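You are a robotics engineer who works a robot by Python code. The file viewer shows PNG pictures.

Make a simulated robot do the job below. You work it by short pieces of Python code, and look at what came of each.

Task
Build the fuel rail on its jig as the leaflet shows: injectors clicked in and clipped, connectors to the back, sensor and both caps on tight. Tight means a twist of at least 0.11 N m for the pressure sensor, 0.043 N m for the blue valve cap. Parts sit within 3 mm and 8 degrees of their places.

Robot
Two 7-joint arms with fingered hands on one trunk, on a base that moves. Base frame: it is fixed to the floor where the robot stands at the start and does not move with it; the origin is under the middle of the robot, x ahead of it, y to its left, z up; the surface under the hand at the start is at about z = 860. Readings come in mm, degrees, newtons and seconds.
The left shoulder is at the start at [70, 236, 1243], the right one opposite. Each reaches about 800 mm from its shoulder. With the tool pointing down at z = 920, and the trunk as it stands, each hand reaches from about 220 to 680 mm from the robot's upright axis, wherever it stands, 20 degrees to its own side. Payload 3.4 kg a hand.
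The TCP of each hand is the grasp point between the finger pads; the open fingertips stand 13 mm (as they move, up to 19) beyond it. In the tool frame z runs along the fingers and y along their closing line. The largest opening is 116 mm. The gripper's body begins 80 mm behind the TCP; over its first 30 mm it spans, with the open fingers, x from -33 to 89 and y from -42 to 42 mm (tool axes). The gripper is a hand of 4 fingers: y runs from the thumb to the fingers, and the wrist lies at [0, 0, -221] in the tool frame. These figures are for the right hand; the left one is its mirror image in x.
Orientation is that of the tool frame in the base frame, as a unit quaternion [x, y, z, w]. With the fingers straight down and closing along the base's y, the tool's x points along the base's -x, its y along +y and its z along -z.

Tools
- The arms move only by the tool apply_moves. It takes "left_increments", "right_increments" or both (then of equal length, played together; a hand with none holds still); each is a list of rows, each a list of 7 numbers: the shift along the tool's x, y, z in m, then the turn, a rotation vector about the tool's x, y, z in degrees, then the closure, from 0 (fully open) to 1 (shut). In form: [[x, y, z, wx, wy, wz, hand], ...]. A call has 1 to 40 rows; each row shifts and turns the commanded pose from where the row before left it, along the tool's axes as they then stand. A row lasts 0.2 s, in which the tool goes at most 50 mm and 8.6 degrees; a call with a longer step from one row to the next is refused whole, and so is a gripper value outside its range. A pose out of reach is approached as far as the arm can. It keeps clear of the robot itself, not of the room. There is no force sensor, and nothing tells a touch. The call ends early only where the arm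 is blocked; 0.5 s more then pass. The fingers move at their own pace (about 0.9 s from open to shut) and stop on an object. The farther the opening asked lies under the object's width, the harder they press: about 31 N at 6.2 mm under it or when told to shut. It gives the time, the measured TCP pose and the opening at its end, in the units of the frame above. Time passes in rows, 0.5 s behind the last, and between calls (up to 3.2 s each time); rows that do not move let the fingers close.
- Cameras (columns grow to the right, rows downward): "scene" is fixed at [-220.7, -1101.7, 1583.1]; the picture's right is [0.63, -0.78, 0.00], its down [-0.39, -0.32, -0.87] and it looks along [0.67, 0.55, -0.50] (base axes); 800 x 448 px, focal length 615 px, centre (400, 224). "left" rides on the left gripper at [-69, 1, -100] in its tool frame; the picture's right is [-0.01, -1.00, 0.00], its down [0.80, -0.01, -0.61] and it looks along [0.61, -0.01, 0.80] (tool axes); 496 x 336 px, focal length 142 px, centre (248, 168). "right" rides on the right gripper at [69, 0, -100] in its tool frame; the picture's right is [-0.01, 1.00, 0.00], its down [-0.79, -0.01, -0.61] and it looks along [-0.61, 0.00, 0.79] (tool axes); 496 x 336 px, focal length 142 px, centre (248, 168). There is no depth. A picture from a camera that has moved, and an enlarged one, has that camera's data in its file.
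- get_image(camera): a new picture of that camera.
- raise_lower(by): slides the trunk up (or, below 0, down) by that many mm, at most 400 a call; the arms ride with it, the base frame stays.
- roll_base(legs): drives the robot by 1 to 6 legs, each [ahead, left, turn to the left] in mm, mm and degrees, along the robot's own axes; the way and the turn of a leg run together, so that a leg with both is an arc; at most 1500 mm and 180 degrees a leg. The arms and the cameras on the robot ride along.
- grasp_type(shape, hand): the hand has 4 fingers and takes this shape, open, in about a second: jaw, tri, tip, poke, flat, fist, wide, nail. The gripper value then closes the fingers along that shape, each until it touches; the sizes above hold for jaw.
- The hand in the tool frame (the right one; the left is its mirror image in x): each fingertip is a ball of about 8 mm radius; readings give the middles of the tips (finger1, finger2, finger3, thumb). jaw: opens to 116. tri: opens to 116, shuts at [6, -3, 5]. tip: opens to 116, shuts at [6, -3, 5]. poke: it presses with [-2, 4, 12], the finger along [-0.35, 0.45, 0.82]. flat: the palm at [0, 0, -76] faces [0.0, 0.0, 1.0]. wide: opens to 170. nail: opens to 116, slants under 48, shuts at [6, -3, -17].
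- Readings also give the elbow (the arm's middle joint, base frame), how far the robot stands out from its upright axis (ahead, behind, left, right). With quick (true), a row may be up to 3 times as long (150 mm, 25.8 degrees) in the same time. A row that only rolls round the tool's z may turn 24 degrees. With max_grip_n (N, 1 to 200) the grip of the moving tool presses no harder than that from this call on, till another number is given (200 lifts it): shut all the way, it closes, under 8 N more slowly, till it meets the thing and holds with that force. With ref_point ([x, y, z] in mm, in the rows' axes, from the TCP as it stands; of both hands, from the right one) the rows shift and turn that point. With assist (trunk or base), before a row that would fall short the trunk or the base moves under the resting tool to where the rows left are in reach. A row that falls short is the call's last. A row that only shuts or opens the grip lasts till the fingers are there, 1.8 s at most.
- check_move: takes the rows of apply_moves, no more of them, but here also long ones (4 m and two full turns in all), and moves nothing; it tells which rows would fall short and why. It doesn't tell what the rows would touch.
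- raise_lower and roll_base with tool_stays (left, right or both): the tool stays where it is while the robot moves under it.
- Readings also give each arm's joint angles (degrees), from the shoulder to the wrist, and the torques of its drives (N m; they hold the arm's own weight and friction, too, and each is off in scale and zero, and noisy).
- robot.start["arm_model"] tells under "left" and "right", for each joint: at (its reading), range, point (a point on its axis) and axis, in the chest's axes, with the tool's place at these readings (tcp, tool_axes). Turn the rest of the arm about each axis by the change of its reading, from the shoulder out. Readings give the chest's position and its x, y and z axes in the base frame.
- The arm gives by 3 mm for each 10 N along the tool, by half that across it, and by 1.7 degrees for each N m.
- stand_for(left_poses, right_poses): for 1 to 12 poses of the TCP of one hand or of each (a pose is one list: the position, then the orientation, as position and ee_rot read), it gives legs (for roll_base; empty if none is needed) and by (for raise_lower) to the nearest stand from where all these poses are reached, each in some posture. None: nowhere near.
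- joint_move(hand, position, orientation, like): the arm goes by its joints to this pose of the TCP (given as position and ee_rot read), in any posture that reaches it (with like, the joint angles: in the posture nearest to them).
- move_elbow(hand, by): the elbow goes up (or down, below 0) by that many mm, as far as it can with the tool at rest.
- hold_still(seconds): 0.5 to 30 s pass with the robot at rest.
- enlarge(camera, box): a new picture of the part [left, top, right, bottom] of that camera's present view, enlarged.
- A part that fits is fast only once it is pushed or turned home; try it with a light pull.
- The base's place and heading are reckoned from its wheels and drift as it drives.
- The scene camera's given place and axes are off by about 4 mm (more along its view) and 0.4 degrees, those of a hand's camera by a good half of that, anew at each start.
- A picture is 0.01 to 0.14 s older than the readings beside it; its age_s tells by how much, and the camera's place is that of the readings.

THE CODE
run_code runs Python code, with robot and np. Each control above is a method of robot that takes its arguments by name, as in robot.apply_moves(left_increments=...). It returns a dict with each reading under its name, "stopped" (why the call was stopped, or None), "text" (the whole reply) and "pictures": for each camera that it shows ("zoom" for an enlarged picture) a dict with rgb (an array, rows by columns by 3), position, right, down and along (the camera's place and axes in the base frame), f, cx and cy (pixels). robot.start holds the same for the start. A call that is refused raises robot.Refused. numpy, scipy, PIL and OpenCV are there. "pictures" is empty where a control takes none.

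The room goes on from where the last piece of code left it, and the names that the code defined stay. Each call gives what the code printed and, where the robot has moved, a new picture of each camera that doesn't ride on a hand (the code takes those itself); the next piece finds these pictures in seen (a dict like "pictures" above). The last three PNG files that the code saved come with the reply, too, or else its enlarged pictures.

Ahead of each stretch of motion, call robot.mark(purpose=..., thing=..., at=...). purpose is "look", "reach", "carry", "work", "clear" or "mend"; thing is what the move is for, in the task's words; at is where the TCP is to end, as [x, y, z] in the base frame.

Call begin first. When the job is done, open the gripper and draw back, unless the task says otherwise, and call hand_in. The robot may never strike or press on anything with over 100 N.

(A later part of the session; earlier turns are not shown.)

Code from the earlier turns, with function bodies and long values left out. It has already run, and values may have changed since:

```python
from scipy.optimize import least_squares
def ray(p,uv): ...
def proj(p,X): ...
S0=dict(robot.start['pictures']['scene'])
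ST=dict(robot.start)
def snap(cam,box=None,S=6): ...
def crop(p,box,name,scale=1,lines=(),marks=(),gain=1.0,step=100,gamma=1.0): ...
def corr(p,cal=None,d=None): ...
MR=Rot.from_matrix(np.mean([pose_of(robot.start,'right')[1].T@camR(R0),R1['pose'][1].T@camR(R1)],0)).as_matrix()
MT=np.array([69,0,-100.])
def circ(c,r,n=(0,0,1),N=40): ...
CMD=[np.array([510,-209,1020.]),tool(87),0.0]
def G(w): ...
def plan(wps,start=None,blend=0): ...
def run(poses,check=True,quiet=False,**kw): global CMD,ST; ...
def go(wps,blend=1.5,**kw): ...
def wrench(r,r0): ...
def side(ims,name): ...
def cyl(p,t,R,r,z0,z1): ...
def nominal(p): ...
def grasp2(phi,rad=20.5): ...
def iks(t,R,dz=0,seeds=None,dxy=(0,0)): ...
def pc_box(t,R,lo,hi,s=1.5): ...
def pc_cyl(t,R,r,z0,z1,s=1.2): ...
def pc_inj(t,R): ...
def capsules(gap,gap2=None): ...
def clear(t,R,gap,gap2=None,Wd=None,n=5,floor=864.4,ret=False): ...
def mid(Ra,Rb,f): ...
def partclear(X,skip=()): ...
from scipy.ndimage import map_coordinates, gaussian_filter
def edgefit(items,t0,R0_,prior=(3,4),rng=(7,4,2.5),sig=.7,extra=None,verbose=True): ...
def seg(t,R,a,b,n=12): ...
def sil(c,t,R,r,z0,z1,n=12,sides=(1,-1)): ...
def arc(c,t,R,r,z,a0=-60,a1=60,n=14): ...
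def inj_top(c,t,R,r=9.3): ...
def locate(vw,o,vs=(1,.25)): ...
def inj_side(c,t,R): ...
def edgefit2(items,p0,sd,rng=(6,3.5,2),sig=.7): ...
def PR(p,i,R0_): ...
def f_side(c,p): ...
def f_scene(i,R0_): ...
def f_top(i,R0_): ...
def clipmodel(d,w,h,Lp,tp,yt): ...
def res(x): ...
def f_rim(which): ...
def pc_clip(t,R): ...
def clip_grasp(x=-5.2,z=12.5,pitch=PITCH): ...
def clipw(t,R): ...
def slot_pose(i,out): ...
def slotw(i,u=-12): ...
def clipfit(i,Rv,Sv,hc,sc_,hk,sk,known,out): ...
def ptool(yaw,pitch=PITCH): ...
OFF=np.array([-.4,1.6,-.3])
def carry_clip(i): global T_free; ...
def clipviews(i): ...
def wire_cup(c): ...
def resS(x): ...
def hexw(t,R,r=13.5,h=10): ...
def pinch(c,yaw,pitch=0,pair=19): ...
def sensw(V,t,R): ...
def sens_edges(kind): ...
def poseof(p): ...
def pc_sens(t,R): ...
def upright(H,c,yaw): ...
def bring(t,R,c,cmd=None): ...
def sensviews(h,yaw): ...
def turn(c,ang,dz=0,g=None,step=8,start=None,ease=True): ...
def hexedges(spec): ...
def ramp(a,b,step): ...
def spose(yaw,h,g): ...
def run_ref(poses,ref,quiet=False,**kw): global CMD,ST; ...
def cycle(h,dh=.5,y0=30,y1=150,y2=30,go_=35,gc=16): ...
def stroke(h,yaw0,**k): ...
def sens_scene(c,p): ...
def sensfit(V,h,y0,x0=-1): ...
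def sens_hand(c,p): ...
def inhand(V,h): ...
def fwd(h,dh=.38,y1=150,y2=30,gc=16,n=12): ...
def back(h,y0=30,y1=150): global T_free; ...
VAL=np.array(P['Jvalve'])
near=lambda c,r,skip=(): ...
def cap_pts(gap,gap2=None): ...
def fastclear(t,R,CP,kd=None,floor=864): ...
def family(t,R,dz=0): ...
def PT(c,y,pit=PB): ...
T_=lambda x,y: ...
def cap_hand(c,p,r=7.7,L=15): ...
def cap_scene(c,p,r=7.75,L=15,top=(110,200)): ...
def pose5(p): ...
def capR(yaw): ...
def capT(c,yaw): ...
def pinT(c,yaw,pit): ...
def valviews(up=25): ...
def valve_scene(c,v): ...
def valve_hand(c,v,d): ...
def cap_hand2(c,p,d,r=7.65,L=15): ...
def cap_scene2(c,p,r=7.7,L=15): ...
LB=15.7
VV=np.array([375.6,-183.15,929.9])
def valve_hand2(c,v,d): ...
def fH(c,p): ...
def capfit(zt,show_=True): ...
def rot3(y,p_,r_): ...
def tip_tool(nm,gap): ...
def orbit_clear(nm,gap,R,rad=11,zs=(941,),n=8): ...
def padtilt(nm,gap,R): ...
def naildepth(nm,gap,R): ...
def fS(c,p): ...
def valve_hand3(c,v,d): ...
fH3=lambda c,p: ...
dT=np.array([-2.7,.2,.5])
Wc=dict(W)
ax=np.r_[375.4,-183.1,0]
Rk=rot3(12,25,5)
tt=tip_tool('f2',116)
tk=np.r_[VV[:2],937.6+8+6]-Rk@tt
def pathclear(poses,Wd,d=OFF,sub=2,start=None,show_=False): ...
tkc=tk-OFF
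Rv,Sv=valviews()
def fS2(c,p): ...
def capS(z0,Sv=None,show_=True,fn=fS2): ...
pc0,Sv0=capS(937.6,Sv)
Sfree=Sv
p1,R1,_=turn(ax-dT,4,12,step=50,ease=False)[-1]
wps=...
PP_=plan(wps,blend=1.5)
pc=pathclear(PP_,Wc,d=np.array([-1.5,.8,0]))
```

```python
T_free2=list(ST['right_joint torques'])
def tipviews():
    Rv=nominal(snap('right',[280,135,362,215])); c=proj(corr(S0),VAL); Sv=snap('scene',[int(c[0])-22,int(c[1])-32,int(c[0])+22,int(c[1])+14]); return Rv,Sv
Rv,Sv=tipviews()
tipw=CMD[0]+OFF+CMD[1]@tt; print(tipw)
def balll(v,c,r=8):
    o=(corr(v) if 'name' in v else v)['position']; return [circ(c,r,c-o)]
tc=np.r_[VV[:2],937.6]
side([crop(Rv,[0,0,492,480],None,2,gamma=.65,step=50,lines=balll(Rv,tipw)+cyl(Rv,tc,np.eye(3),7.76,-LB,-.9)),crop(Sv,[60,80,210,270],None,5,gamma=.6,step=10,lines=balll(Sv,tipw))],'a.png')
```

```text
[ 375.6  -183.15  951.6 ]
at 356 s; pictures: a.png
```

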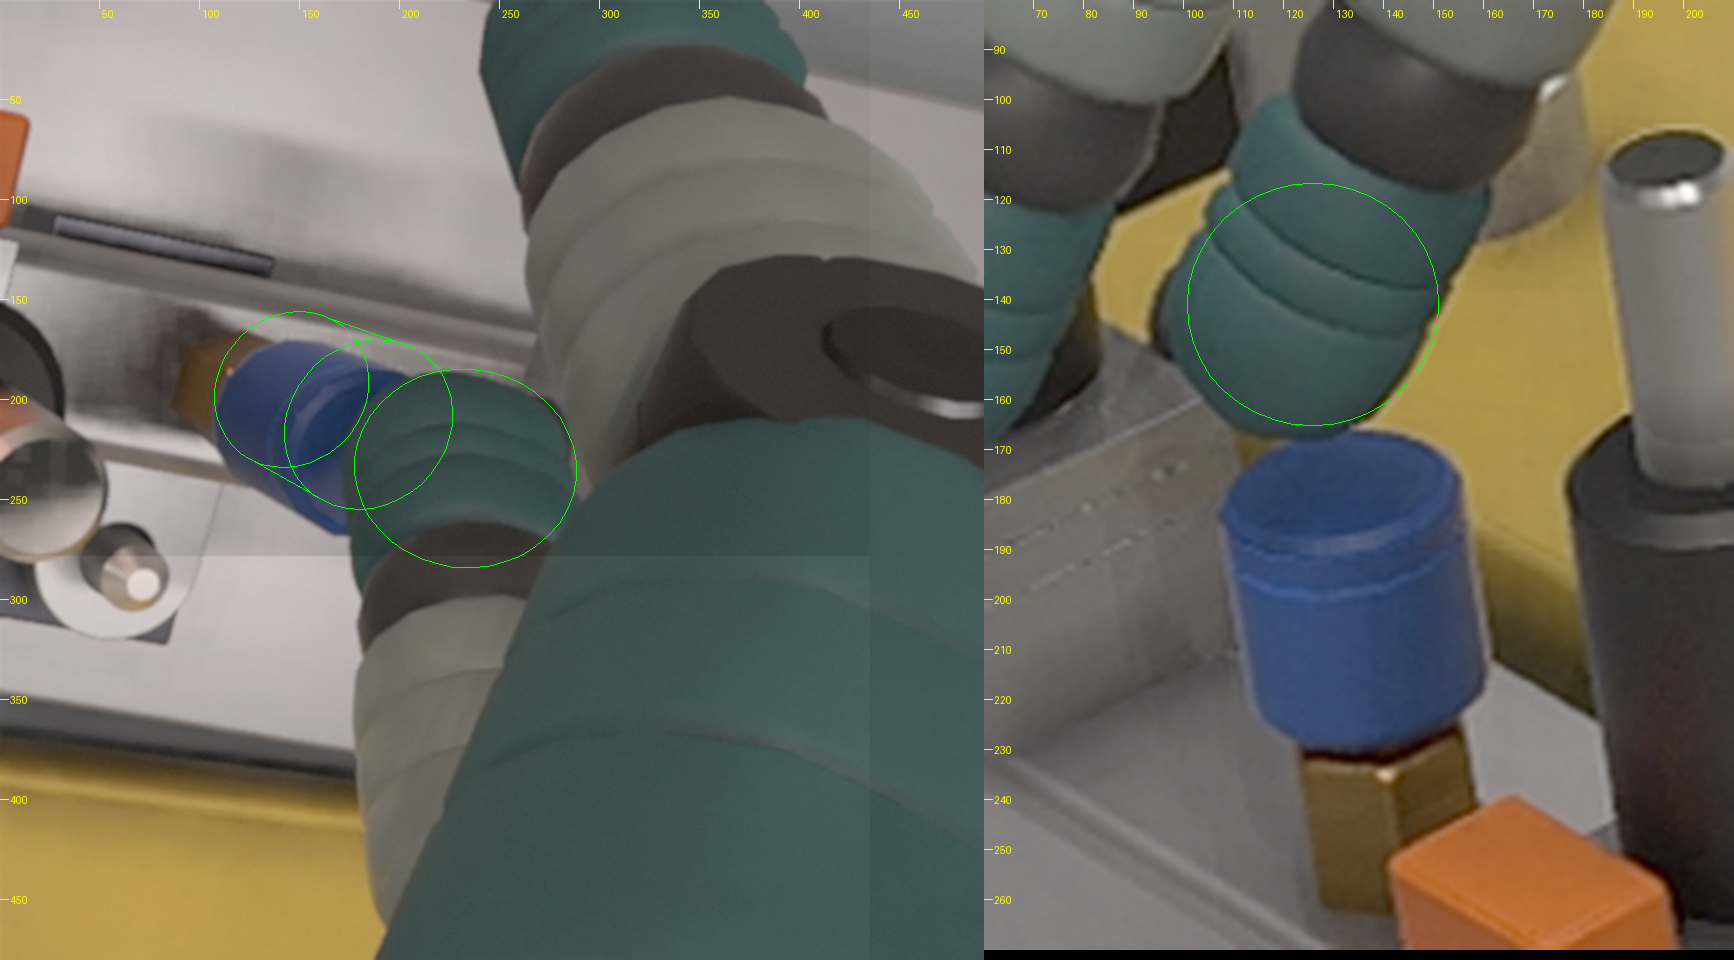

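```python
def ballarc(c,cen,a0,a1,r=8,n=14):
    z=cen-c['position']; z/=np.linalg.norm(z); x=c['right']-z*(c['right']@z); x/=np.linalg.norm(x); y=np.cross(z,x)
    a=np.radians(np.linspace(a0,a1,n))[:,None]; return cen+r*(np.cos(a)*x+np.sin(a)*y)
I3=np.eye(3)
def tipfit(Rv,Sv,zc,p0=(-2.3,-.5,.3,0,0,0),show_=True):
    tipw=CMD[0]+OFF+CMD[1]@tt; tc=np.r_[375.45,-183.05,zc]
    def fh(c,p):
        t=tc-p[:3]; return sil(c,t,I3,7.6,-LB+1.5,-3)+[arc(c,t,I3,7.6,-LB,-60,60),ballarc(c,tipw+p[3:6],225,300)]
    def fs(c,p): return [ballarc(c,tipw+p[:3]+p[3:6],10,60),ballarc(c,tipw+p[:3]+p[3:6],100,150)]
    p,e=edgefit2([(Rv,fh),(Sv,fs)],p0,[1.5,1.5,1.5,.6,.6,.6],rng=(6,3,2)); print(p,e)
    if show_: side([crop(Rv,[50,100,350,330],None,3.4,gamma=.65,step=50,lines=fh(corr(Rv),p)),crop(Sv,[60,80,210,270],None,5,gamma=.6,step=10,lines=fs(corr(Sv),p))],'a.png')
    return p
pt=tipfit(Rv,Sv,937.55)
```

```text
resid [-0.4, 0.9, 0.3, -0.0]
  resid [-0.3, -0.0]
[-2.67 -0.22  0.27  0.31 -1.35  0.29] [0.09 0.27 0.53 0.09 0.3  0.53]
at 356 s; pictures: a.png
```

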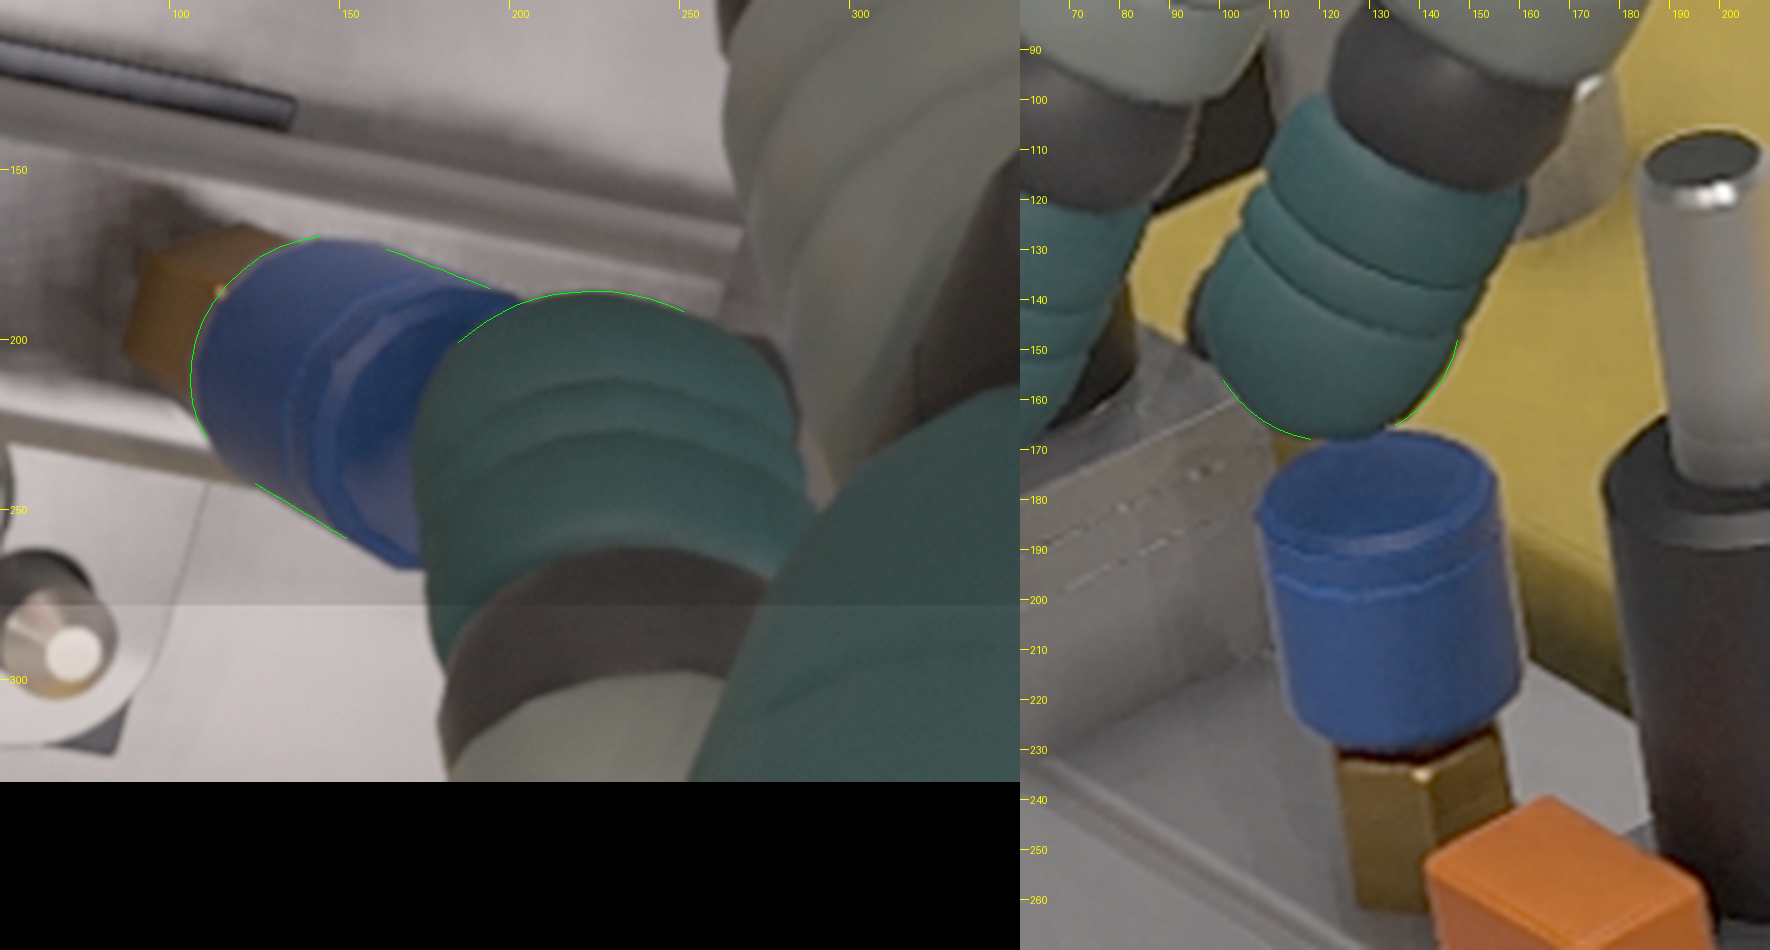

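```python
eT=np.array([-2.5,-1.0,.1]); AX=np.array([375.45,-183.05])
def tipcmd(a,r,z): return np.r_[AX+r*np.array([np.cos(np.radians(a)),np.sin(np.radians(a))]),z]-Rk@tt-OFF-eT
for z_ in (942,938): print(orbit_clear('f2',116,Rk,8,(z_,)))
robot.mark(purpose='work',thing='blue valve cap: screw it down with a fingertip',at=[float(a) for a in tipcmd(0,7.3,942)])
r=go([(tipcmd(0,7.3,947.5),Rk,0,5,4),(tipcmd(0,7.3,942.0),Rk,0,2.5,4)],blend=1)
print(wrench(ST,T_free2))
def fS3(c,p):
    t,R=pose5(p[:5]); return sil(c,t,R,7.6,-LB+1.5,-6)+[arc(c,t,R,7.76,-LB,-55,55)]
def look(zc,name='a.png'):
    Rv,Sv=tipviews(); p,_=capS(zc,Sv,fn=fS3); print('cap',p)
    side([crop(Rv,[20,70,350,350],None,3.2,gamma=.65,step=50),crop(Sv,[60,100,210,270],None,5.3,gamma=.6,step=10,lines=fS3(corr(Sv),p))],name); return p,Rv,Sv
print(capS(937.5,Sfree,fn=fS3)[0])
p_,Rv,Sv=look(937.4); CR=[(p_,Rv,Sv)]
```

```text
(np.float64(13.119749738519676), np.str_('f1mid'))
(np.float64(10.467683276237526), np.str_('f1knuckle'))
stopped None; time 357.7; right_position [380.7, -252.1, 951.3]; right_grip_width 115.6; right_joint angles [98.6, 70.9, -117.4, 98.5, -78.6, 93.5, 104.6]; right_joint torques [7.79, -0.84, 3.25, 0.22, 0.02, 0.12, -0.07]; right_fingertips [[19.5, 66.2, 5.5], [-18.6, 65.8, 5.6], [-19.3, -66.3, 4.7], [17.1, -66.4, 4.5]]; yaw/tilt [10.82 25.53  0.02]
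[-0.14 -0.37 -2.63  0.12 -0.   -0.03]
  resid [-0.4, 0.3, 0.4]
[ 375.55 -183.19  936.38   -0.42   -0.43]
  resid [-0.3, 0.3, 0.3]
cap [ 375.56 -183.2   936.37   -0.44   -0.4 ]
at 358 s; pictures: scene, a.png
```

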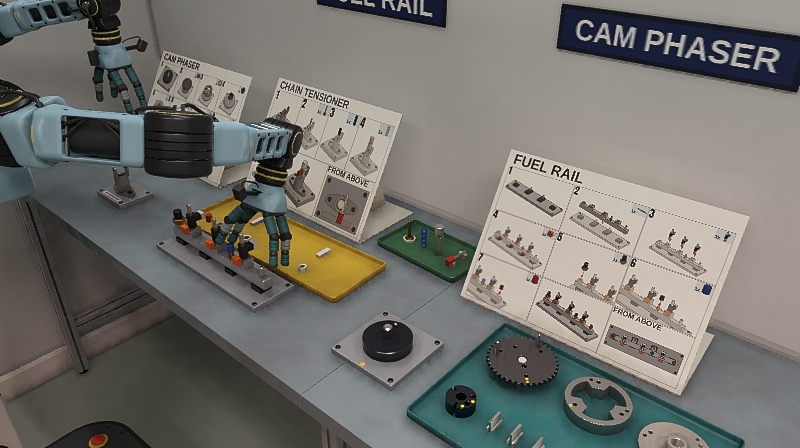

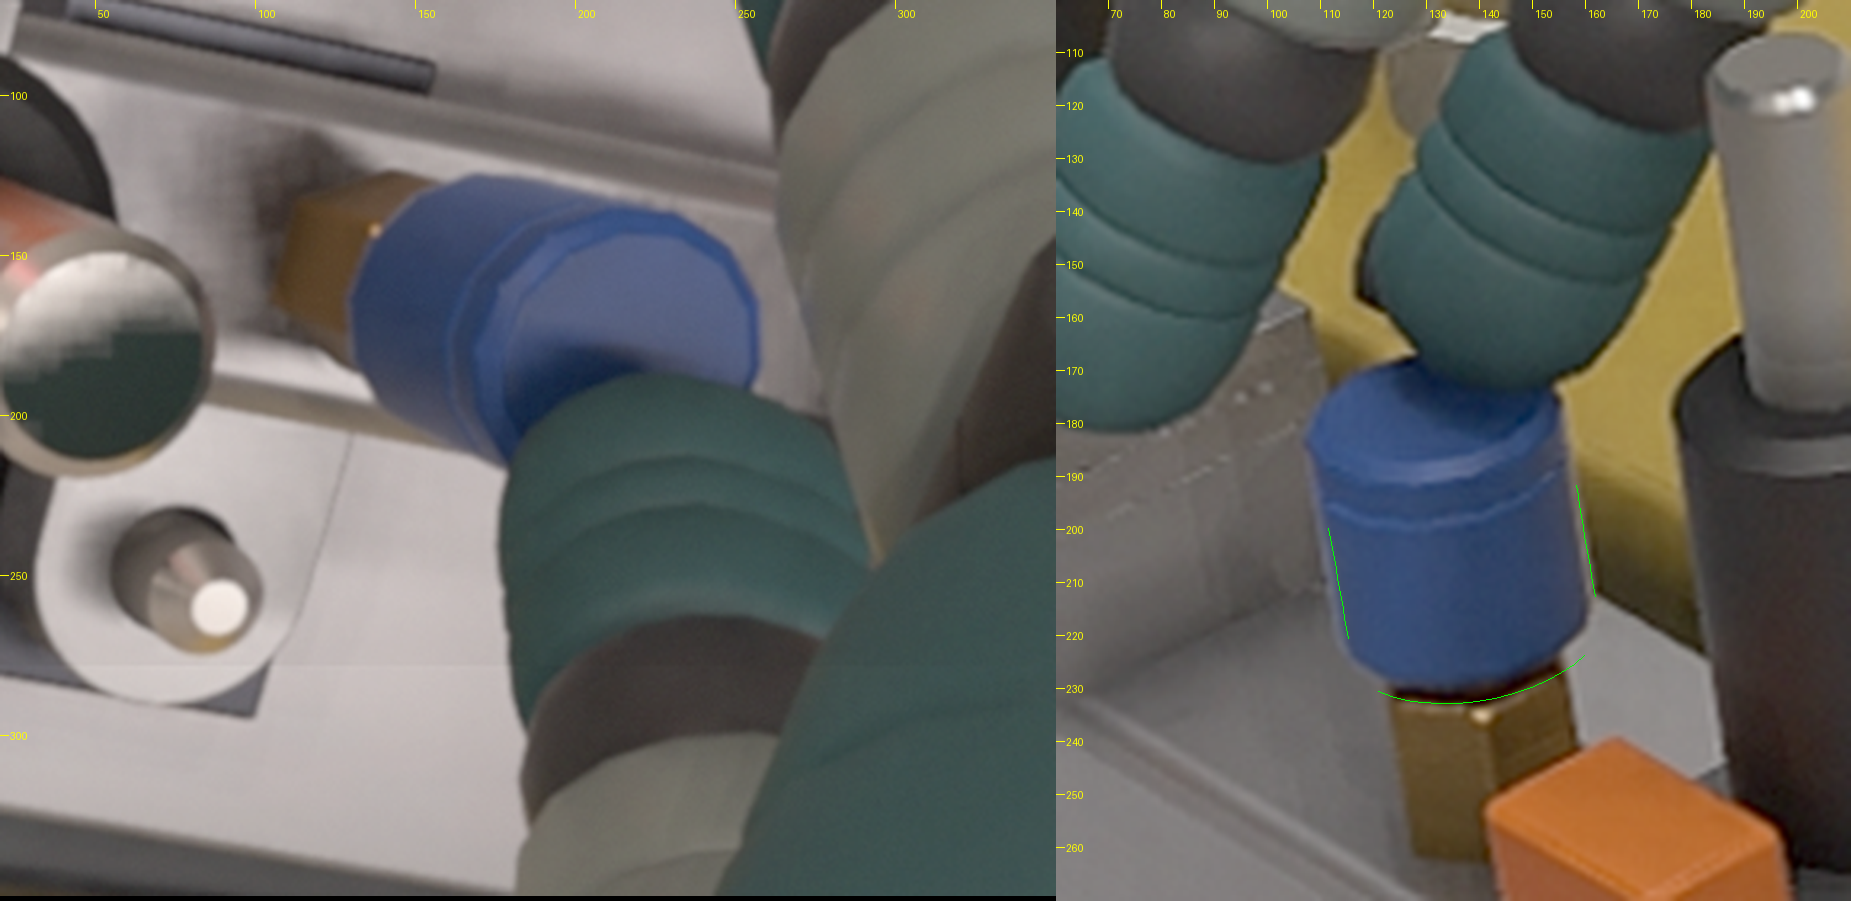

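```python
def blueprof(Sv):
    im=Sv['rgb'].astype(float); b=im[...,2]-im[...,0]   # blue minus red
    out=[]
    for x in range(124,150,2):
        col=b[205:250,x-1:x+2].mean(1); hi=np.median(col[:12]); th=hi*.45
        k=np.argmax(col<th); out.append(205+k-1+(col[k-1]-th)/(col[k-1]-col[k]))
    return np.array(out)
B0=blueprof(Sfree)
cS=corr(Sfree); pxmm=(proj(cS,np.r_[AX,921])-proj(cS,np.r_[AX,922]))[1]; print(pxmm)
def hexshift(Sv):
    a=Sfree['rgb'].astype(float); b=Sv['rgb'].astype(float); ys,xs=np.mgrid[238:268,120:175]
    def f(p): return np.concatenate([(map_coordinates(b[...,k],[ys+p[1],xs+p[0]],order=1)*p[2]-a[238:268,120:175,k]).ravel() for k in range(3)])
    return least_squares(f,[0.2,0.2,1.],diff_step=None,x_scale=[1,1,.05],loss='soft_l1',f_scale=6).x[:2]
def capdrop(Sv):
    h=hexshift(Sv); d=np.median(blueprof(Sv)-B0); return round(float((d-h[1])/pxmm),2),np.round(h/pxmm,2)
print(capdrop(Sv))
def tipfit2(Rv,Sv,zc):
    tipw=CMD[0]+OFF+CMD[1]@tt+eT; tc=np.r_[AX,zc]; e0=np.array([.31,-.9,0.])
    def fh(c,p):
        t=tc-(p[:3]+eT-e0); return sil(c,t,I3,7.6,-LB+1.5,-3)[:1]+[arc(c,t,I3,7.6,-LB,-50,50)]
    def fs(c,p): return [ballarc(c,tipw+p[:3],10,55),ballarc(c,tipw+p[:3],115,150)]
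    p,e=edgefit2([(Rv,fh),(Sv,fs)],[0,0,0],[1.5,1.5,1.5],rng=(6,3,2)); X=tipw+p; print('off',p,'tip',X,'r',np.hypot(*(X[:2]-AX)),'sink',zc+8-X[2])
    side([crop(Rv,[50,70,350,330],None,3.4,gamma=.65,step=50,lines=fh(corr(Rv),p)),crop(Sv,[60,100,210,270],None,5,gamma=.6,step=10,lines=fs(corr(Sv),p))],'a.png')
    return p
tipfit2(Rv,Sv,937.55)
```

```text
2.5316543269265708
(-0.03, array([0.06, 0.  ]))
  resid [-0.3, -0.1]
  resid [-1.4, 0.2]
off [ 0.69  0.94 -2.09] tip [ 383.44 -182.11  939.91] r 8.042016526311242 sink 5.644627282498959
at 358 s; pictures: a.png
```

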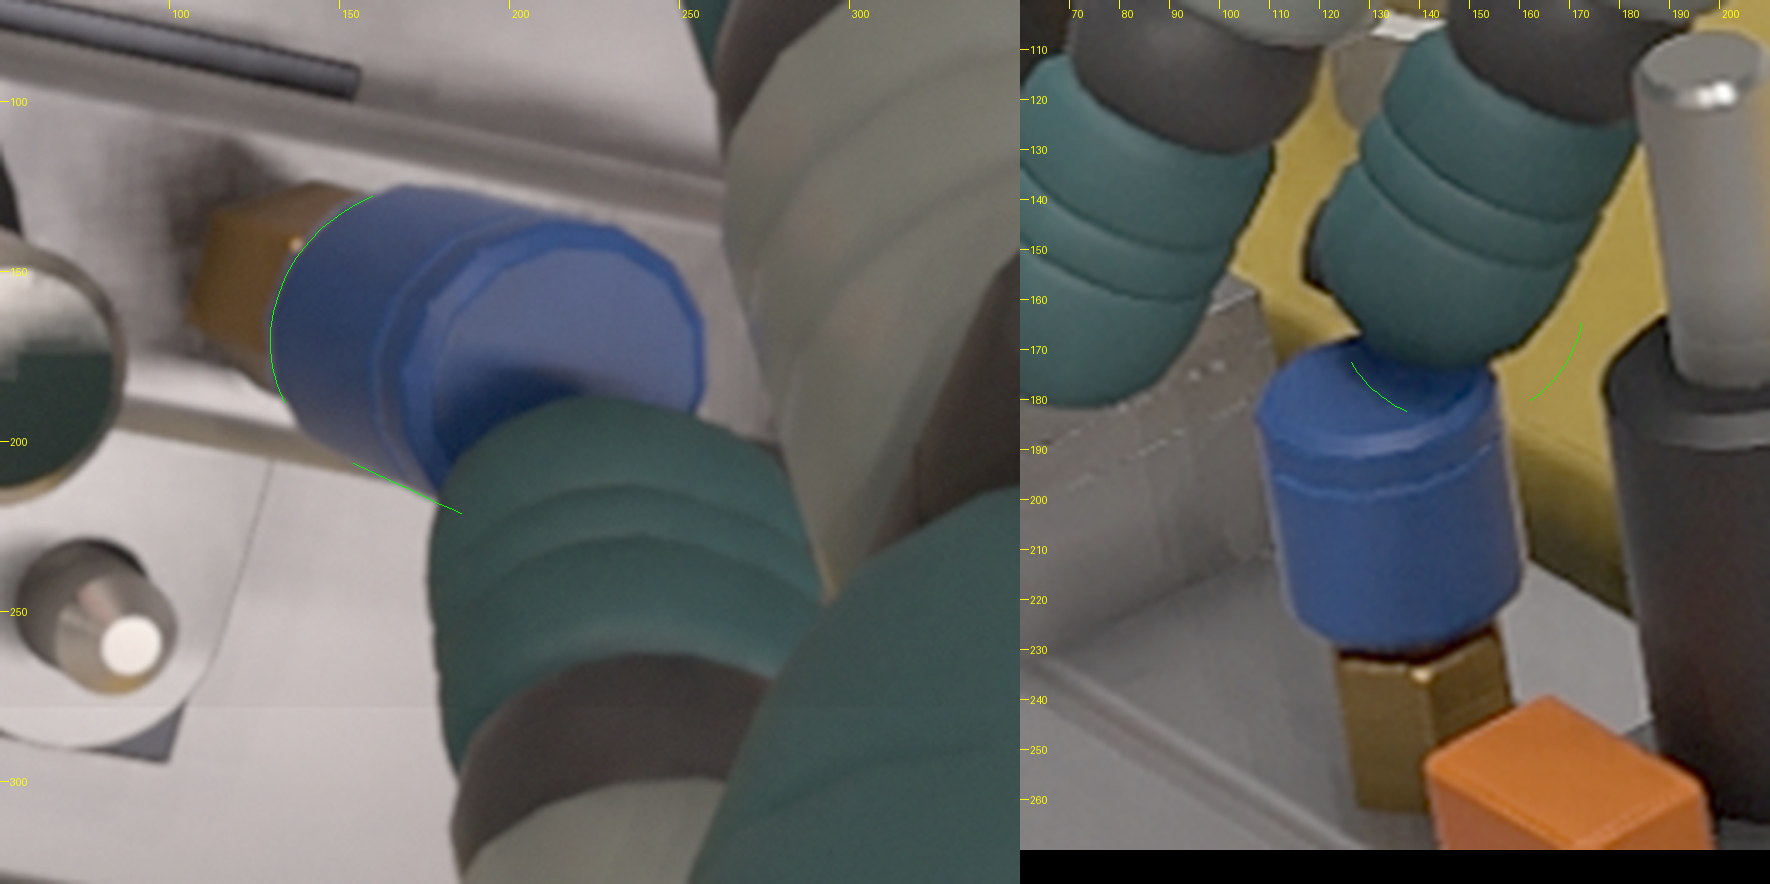

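```python
def tipfit2(Rv,Sv,zc,p0=(0,0,2.),show_=True):
    tipw=CMD[0]+OFF+CMD[1]@tt+eT; tc=np.r_[AX,zc]; e0=np.array([.31,-1.35,.29])
    def fh(c,p):
        t=tc-(p[:3]+eT-e0); return sil(c,t,I3,7.6,-LB+1.5,-3)[1:]+[arc(c,t,I3,7.6,-LB,-50,50)]
    def fs(c,p): return [ballarc(c,tipw+p[:3],10,55),ballarc(c,tipw+p[:3],115,150)]
    p,e=edgefit2([(Rv,fh),(Sv,fs)],p0,[1.5,1.5,1.5],rng=(6,3,2)); X=tipw+p; print('off',p,'tip',X,'r',np.hypot(*(X[:2]-AX)),'sink',zc+8-X[2])
    if show_: side([crop(Rv,[50,70,350,330],None,3.4,gamma=.65,step=50,lines=fh(corr(Rv),p)),crop(Sv,[60,100,210,270],None,5,gamma=.6,step=10,lines=fs(corr(Sv),p))],'a.png')
    return p
tipw=CMD[0]+OFF+CMD[1]@tt+eT; print(proj(corr(Sv),tipw), proj(corr(Sv),tk+Rk@tt+[-2.36,-1.57,.56]))
tipfit2(Rv,Sv,937.55,(0.3,0,2.5))
```

```text
[147.3  156.96] [122.82 143.97]
  resid [0.2, 0.1]
  resid [-0.1, 0.1]
off [0.88 1.43 1.79] tip [ 383.63 -181.62  943.79] r 8.29851726679254 sink 1.7571649738971473
at 358 s; pictures: a.png
```

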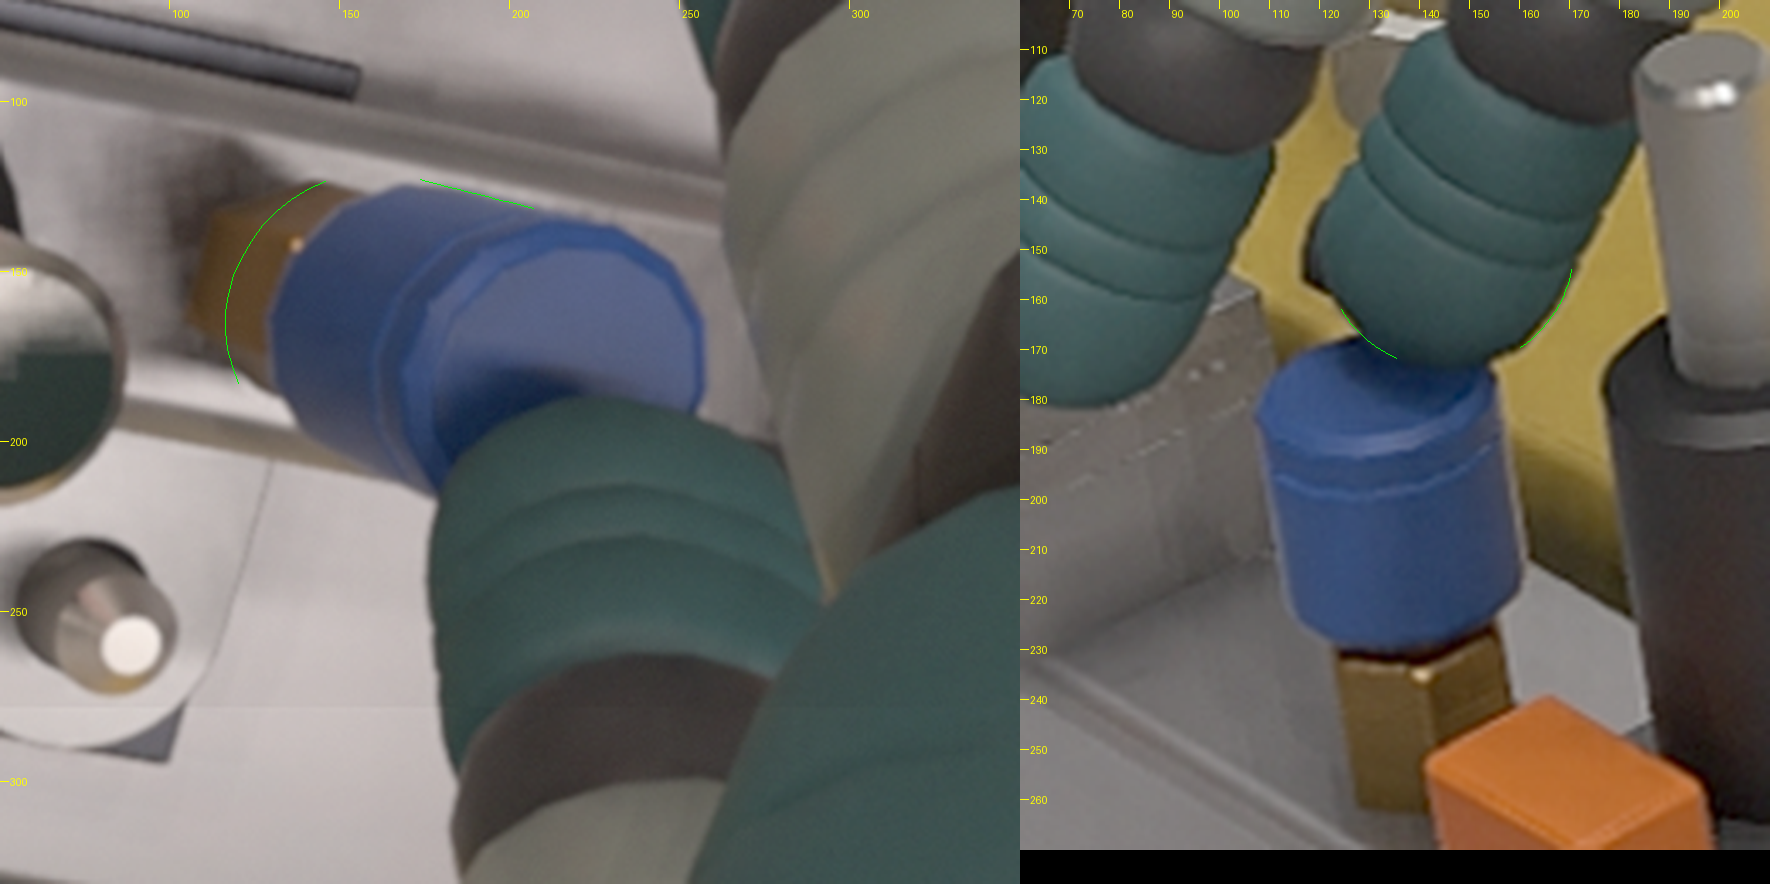

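```python
def exact(p,cmd=None):
    cmd=cmd or CMD; q=dict(p); R=cmd[1]; q['position']=cmd[0]+OFF+R@MT; q['right'],q['down'],q['along']=(R@MR).T; return q
def tipfit3(Rv,Sv,zc,p0=(-2,0,1.5),e0=(1,-1,0),sde=.3,show_=True,cmd=None,sides=(0,1),rng=(9,5,2.5)):
    cmd=cmd or CMD; Rv=exact(Rv,cmd); tipw=cmd[0]+OFF+cmd[1]@tt; tc=np.r_[AX,zc]
    def fh(c,p):
        t=tc-p[:3]; s_=sil(c,t,I3,7.5,-LB+1.5,-6); return [s_[i] for i in sides]+[arc(c,t,I3,7.5,-LB,-50,50),ballarc(c,tipw+p[3:6],235,300)]
    def fs(c,p): return [ballarc(c,tipw+p[:3]+p[3:6],10,55),ballarc(c,tipw+p[:3]+p[3:6],115,150)]
    p,e=edgefit2([(Rv,fh),(Sv,fs)],np.r_[p0,e0],[2,2,2,sde,sde,sde],rng=rng); X=tipw+p[:3]+p[3:]; print('off',p,'tip',X,'r',np.hypot(*(X[:2]-AX)),'sink',zc+8-X[2])
    if show_: side([crop(Rv,[50,70,350,330],None,3.4,gamma=.65,step=50,lines=fh(corr(Rv),p)),crop(Sv,[60,100,210,270],None,5,gamma=.6,step=10,lines=fs(corr(Sv),p))],'a.png')
    return p
tipfit3(Rv,Sv,937.55,p0=(-1.5,-.5,2.5),sde=.6)
```

```text
resid [-1.1, 0.6, 0.3, 0.1]
  resid [-0.2, 0.9]
off [-2.76  0.84 -0.76  0.22 -3.15  5.28] tip [ 382.7  -184.36  946.43] r 7.368137724607892 sink -0.8756418986295103
at 358 s; pictures: a.png
```

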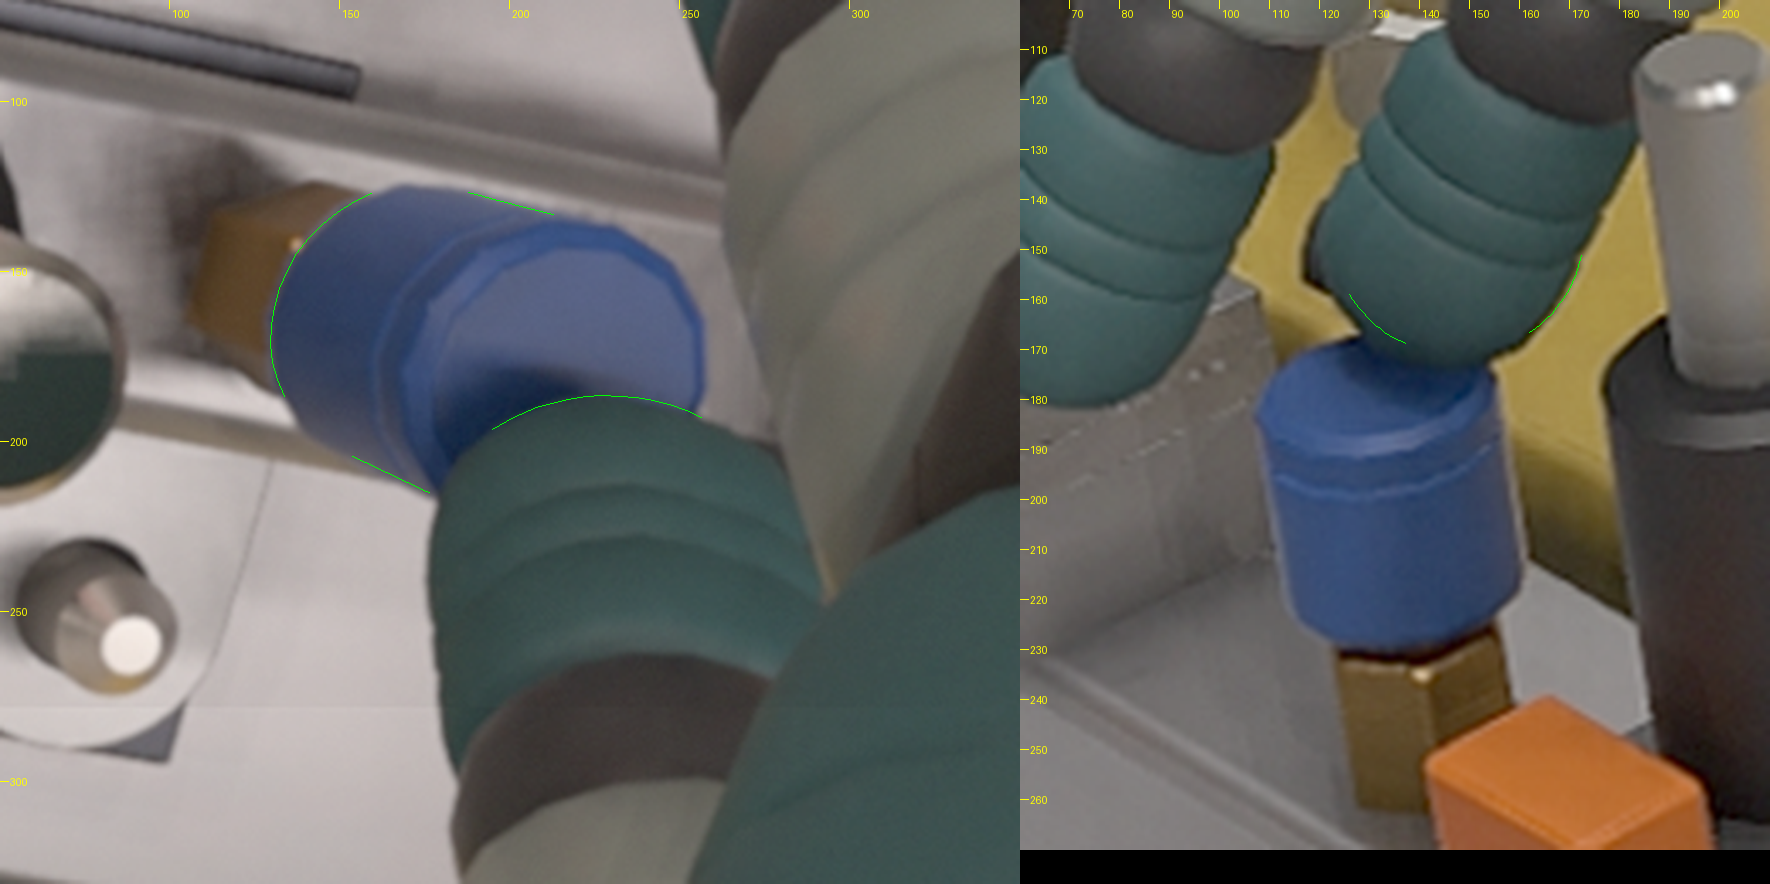

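```python
def orbit(a0,turns,z0,z1,r=7.3,step=22.5):
    return [(tipcmd(a0-360*turns*f,r,z0+(z1-z0)*f),Rk,0.) for f in ramp(0,360*turns,step)]
r=run(orbit(0,1,942.0,941.2))
print(wrench(ST,T_free2))
def look(name='a.png'):
    Rv,Sv=tipviews(); d=capdrop(Sv); print('cap drop, rail shift',d)
    side([crop(Rv,[20,70,350,350],None,3.2,gamma=.65,step=50),crop(Sv,[60,100,210,270],None,5.3,gamma=.6,step=10)],name); CR.append((d,Rv,Sv,list(CMD))); return d,Rv,Sv
d,Rv,Sv=look()
```

```text
stopped None; time 361.8; right_position [381.6, -252.3, 949.2]; right_grip_width 115.6; right_joint angles [97.9, 70.9, -116.6, 98.4, -78.9, 93.6, 104.7]; right_joint torques [8.51, -0.29, 3.18, -0.24, -0.29, 0.38, -0.07]; right_fingertips [[19.5, 66.2, 5.5], [-19.0, 67.2, 3.7], [-19.3, -66.3, 4.7], [17.1, -66.4, 4.5]]; yaw/tilt [10.82 25.53  0.02]
[-0.16 -2.39 -1.08  0.17 -0.05 -0.05]
cap drop, rail shift (0.15, array([ 0.06, -0.02]))
at 362 s; pictures: scene, a.png
```

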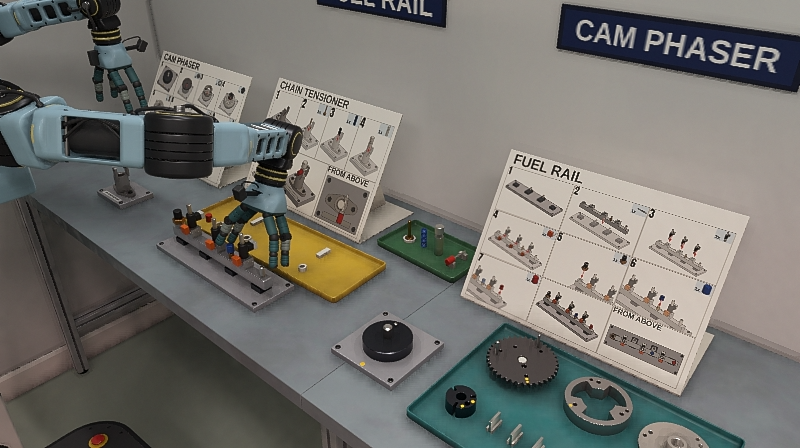

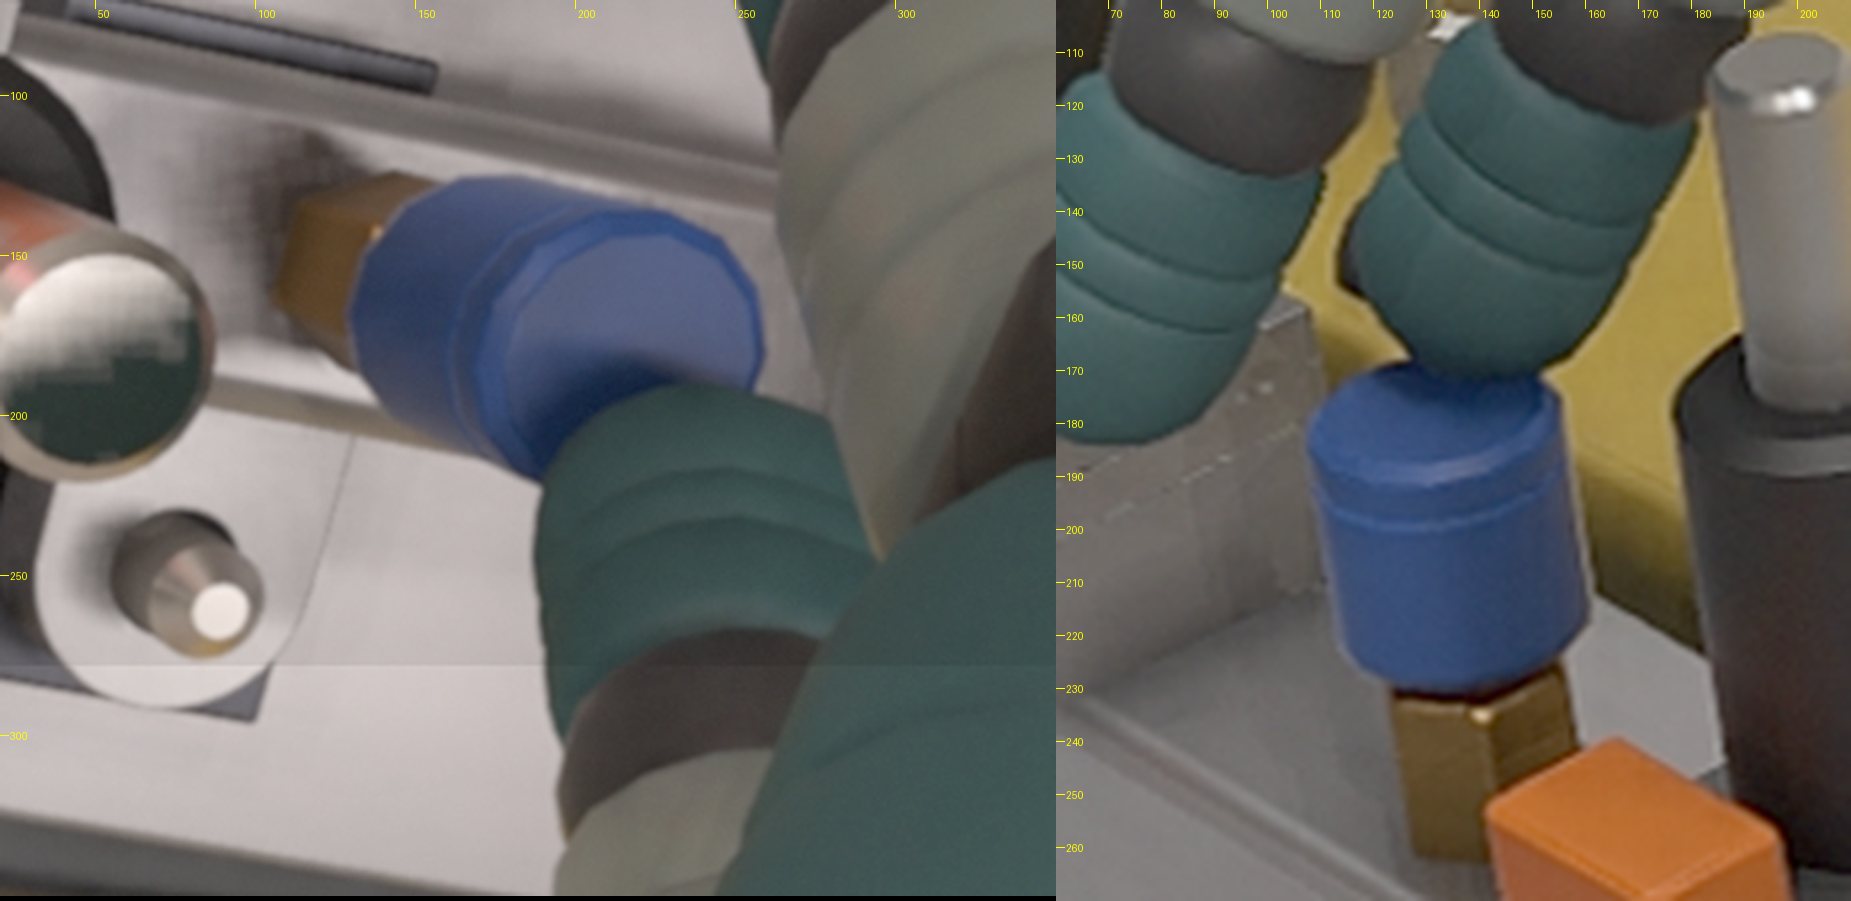

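```python
CS=np.array([.5,-.8,0])
def orbit(a0,turns,z0,z1,r0,r1,step=22.5,cs0=None,ease=.2):
    out=[]; cs0=CS if cs0 is None else cs0
    for f in ramp(0,360*turns,step):
        u=min(1,f*turns/ease); out.append((tipcmd(a0-360*turns*f,r0+(r1-r0)*u,z0+(z1-z0)*f)+cs0+(CS-cs0)*u,Rk,0.))
    return out
print(orbit_clear('f2',116,Rk,12,(939,)))
r=run(orbit(0,1,940.5,939.9,7.3,10,cs0=np.zeros(3)))
print(wrench(ST,T_free2))
d,Rv,Sv=look()
```

```text
(np.float64(8.483076486280925), np.str_('f1mid'))
stopped None; time 365.9; right_position [385.5, -251.6, 947.9]; right_grip_width 115.6; right_joint angles [99.3, 69.8, -118.7, 97.3, -78.1, 92.8, 104.3]; right_joint torques [8.7, -0.73, 3.16, -0.07, 0.01, 0.48, -0.13]; right_fingertips [[19.5, 66.2, 5.5], [-19.1, 66.4, 3.6], [-19.3, -66.3, 4.7], [17.1, -66.4, 4.5]]; yaw/tilt [10.82 25.64  0.01]
[-0.35 -1.4  -0.2   0.2   0.04  0.  ]
cap drop, rail shift (0.48, array([ 0.07, -0.03]))
at 366 s; pictures: scene, a.png
```

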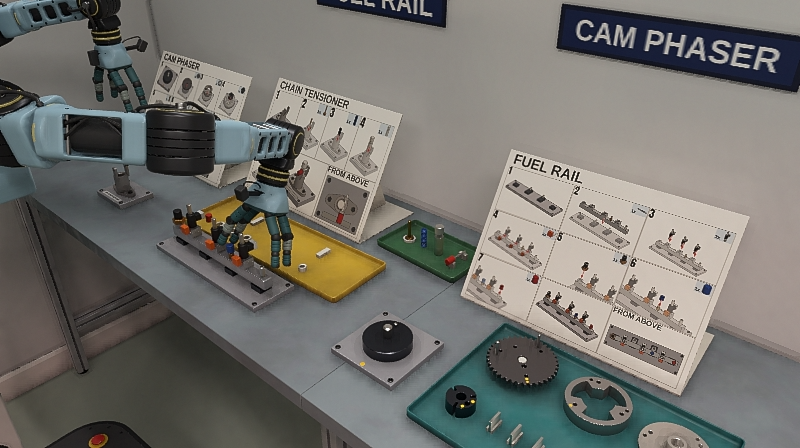

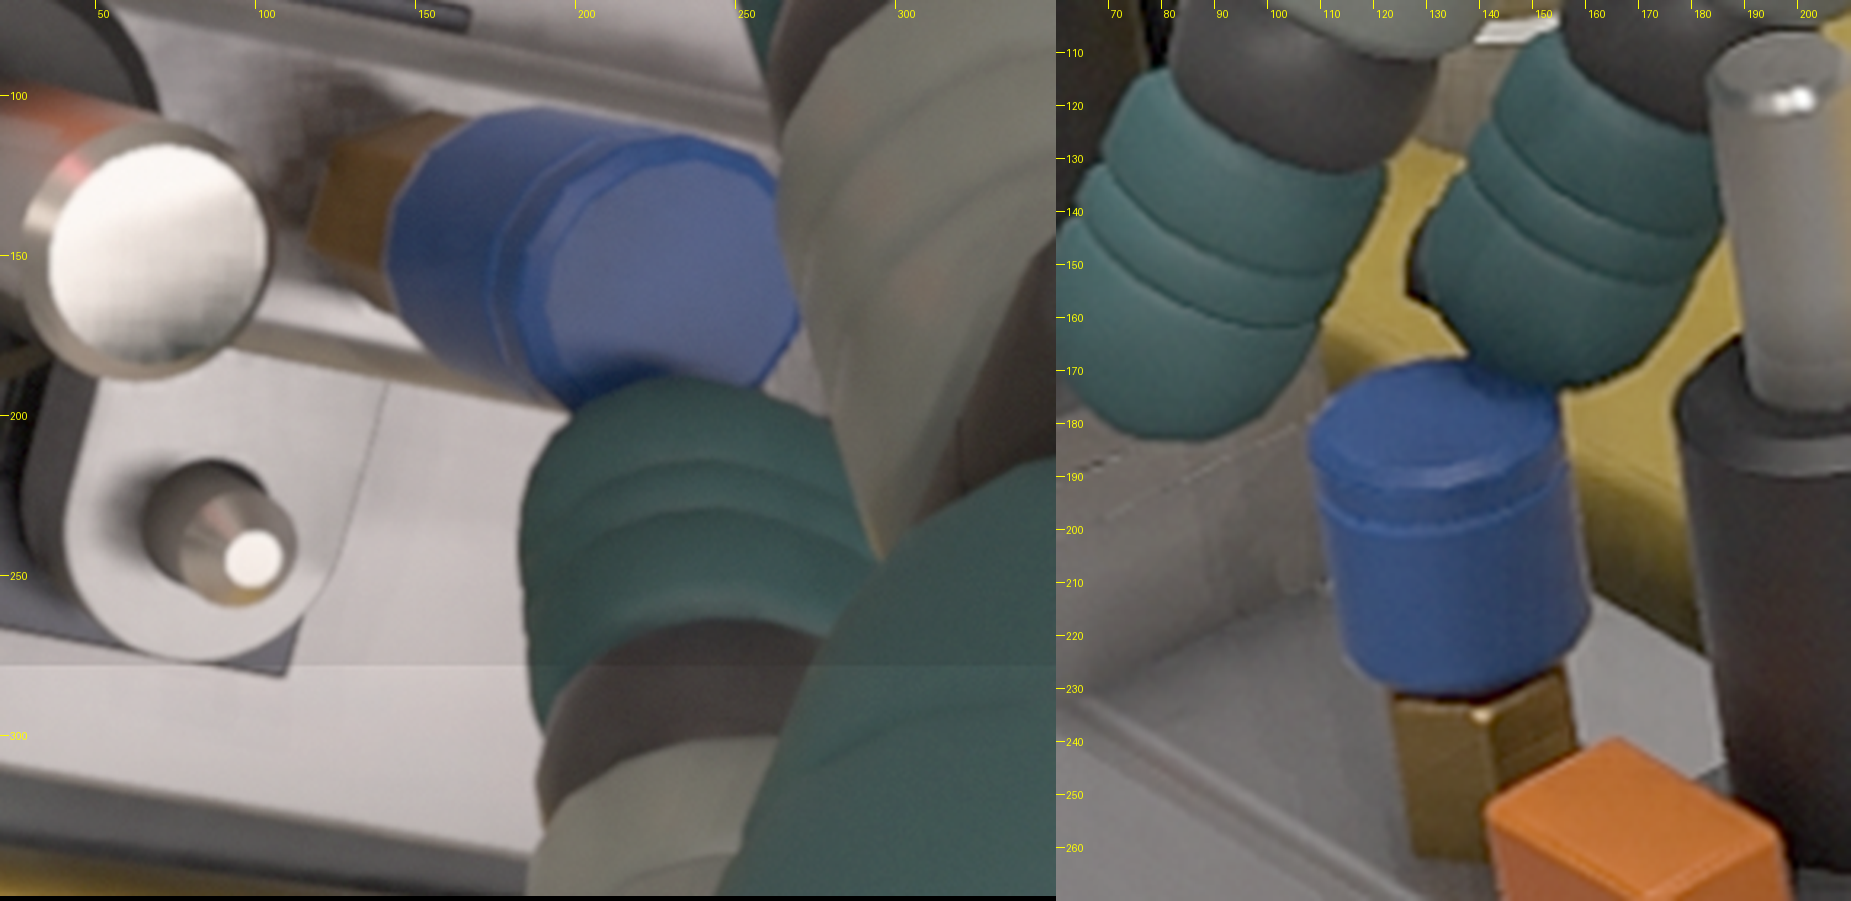

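```python
def orbit(a0,turns,z0,z1,r0,r1,step=22.5,zs=None,ease=.2):
    out=[]; zs=z0 if zs is None else zs
    for f in ramp(0,360*turns,step):
        u=min(1,f*turns/ease); out.append((tipcmd(a0-360*turns*f,r0+(r1-r0)*u,z0+(z1-z0)*f+(zs-z0)*(1-u))+CS,Rk,0.))
    return out
for uv,zc in (((146.5,149.5),937.55),((142,147.5),937.4),((153,149),937.07)):
    o,dd=ray(corr(Sv),uv); s=np.linspace(1200,1350,3001); X=o+s[:,None]*dd/np.linalg.norm(dd); rr=np.hypot(X[:,0]-AX[0],X[:,1]-AX[1])
    dist=np.hypot(np.maximum(rr-7.4,0),X[:,2]-zc); k=np.argmax(dist<7.6); print(X[k],rr[k])
r=run(orbit(0,1,939.2,938.5,10,11.3,zs=939.9))
print(wrench(ST,T_free2))
d,Rv,Sv=look()
```

```text
[ 382.62 -183.47  945.13] 7.180842133851661
[ 382.61 -181.07  944.99] 7.42700519299209
[ 384.91 -183.78  944.36] 9.487302267707467
stopped None; time 369.9; right_position [386.5, -252.1, 946.1]; right_grip_width 115.6; right_joint angles [98.1, 69.7, -117.5, 96.9, -78.4, 92.9, 104.2]; right_joint torques [7.97, -0.45, 2.85, -0.05, -0.18, 0.47, -0.09]; right_fingertips [[19.5, 66.2, 5.5], [-18.6, 66.9, 4.5], [-19.3, -66.3, 4.7], [17.1, -66.4, 4.5]]; yaw/tilt [10.79 25.54  0.14]
[-0.85 -1.87 -1.77  0.13  0.01 -0.01]
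cap drop, rail shift (0.99, array([ 0.85, -0.27]))
at 370 s; pictures: scene, a.png
```

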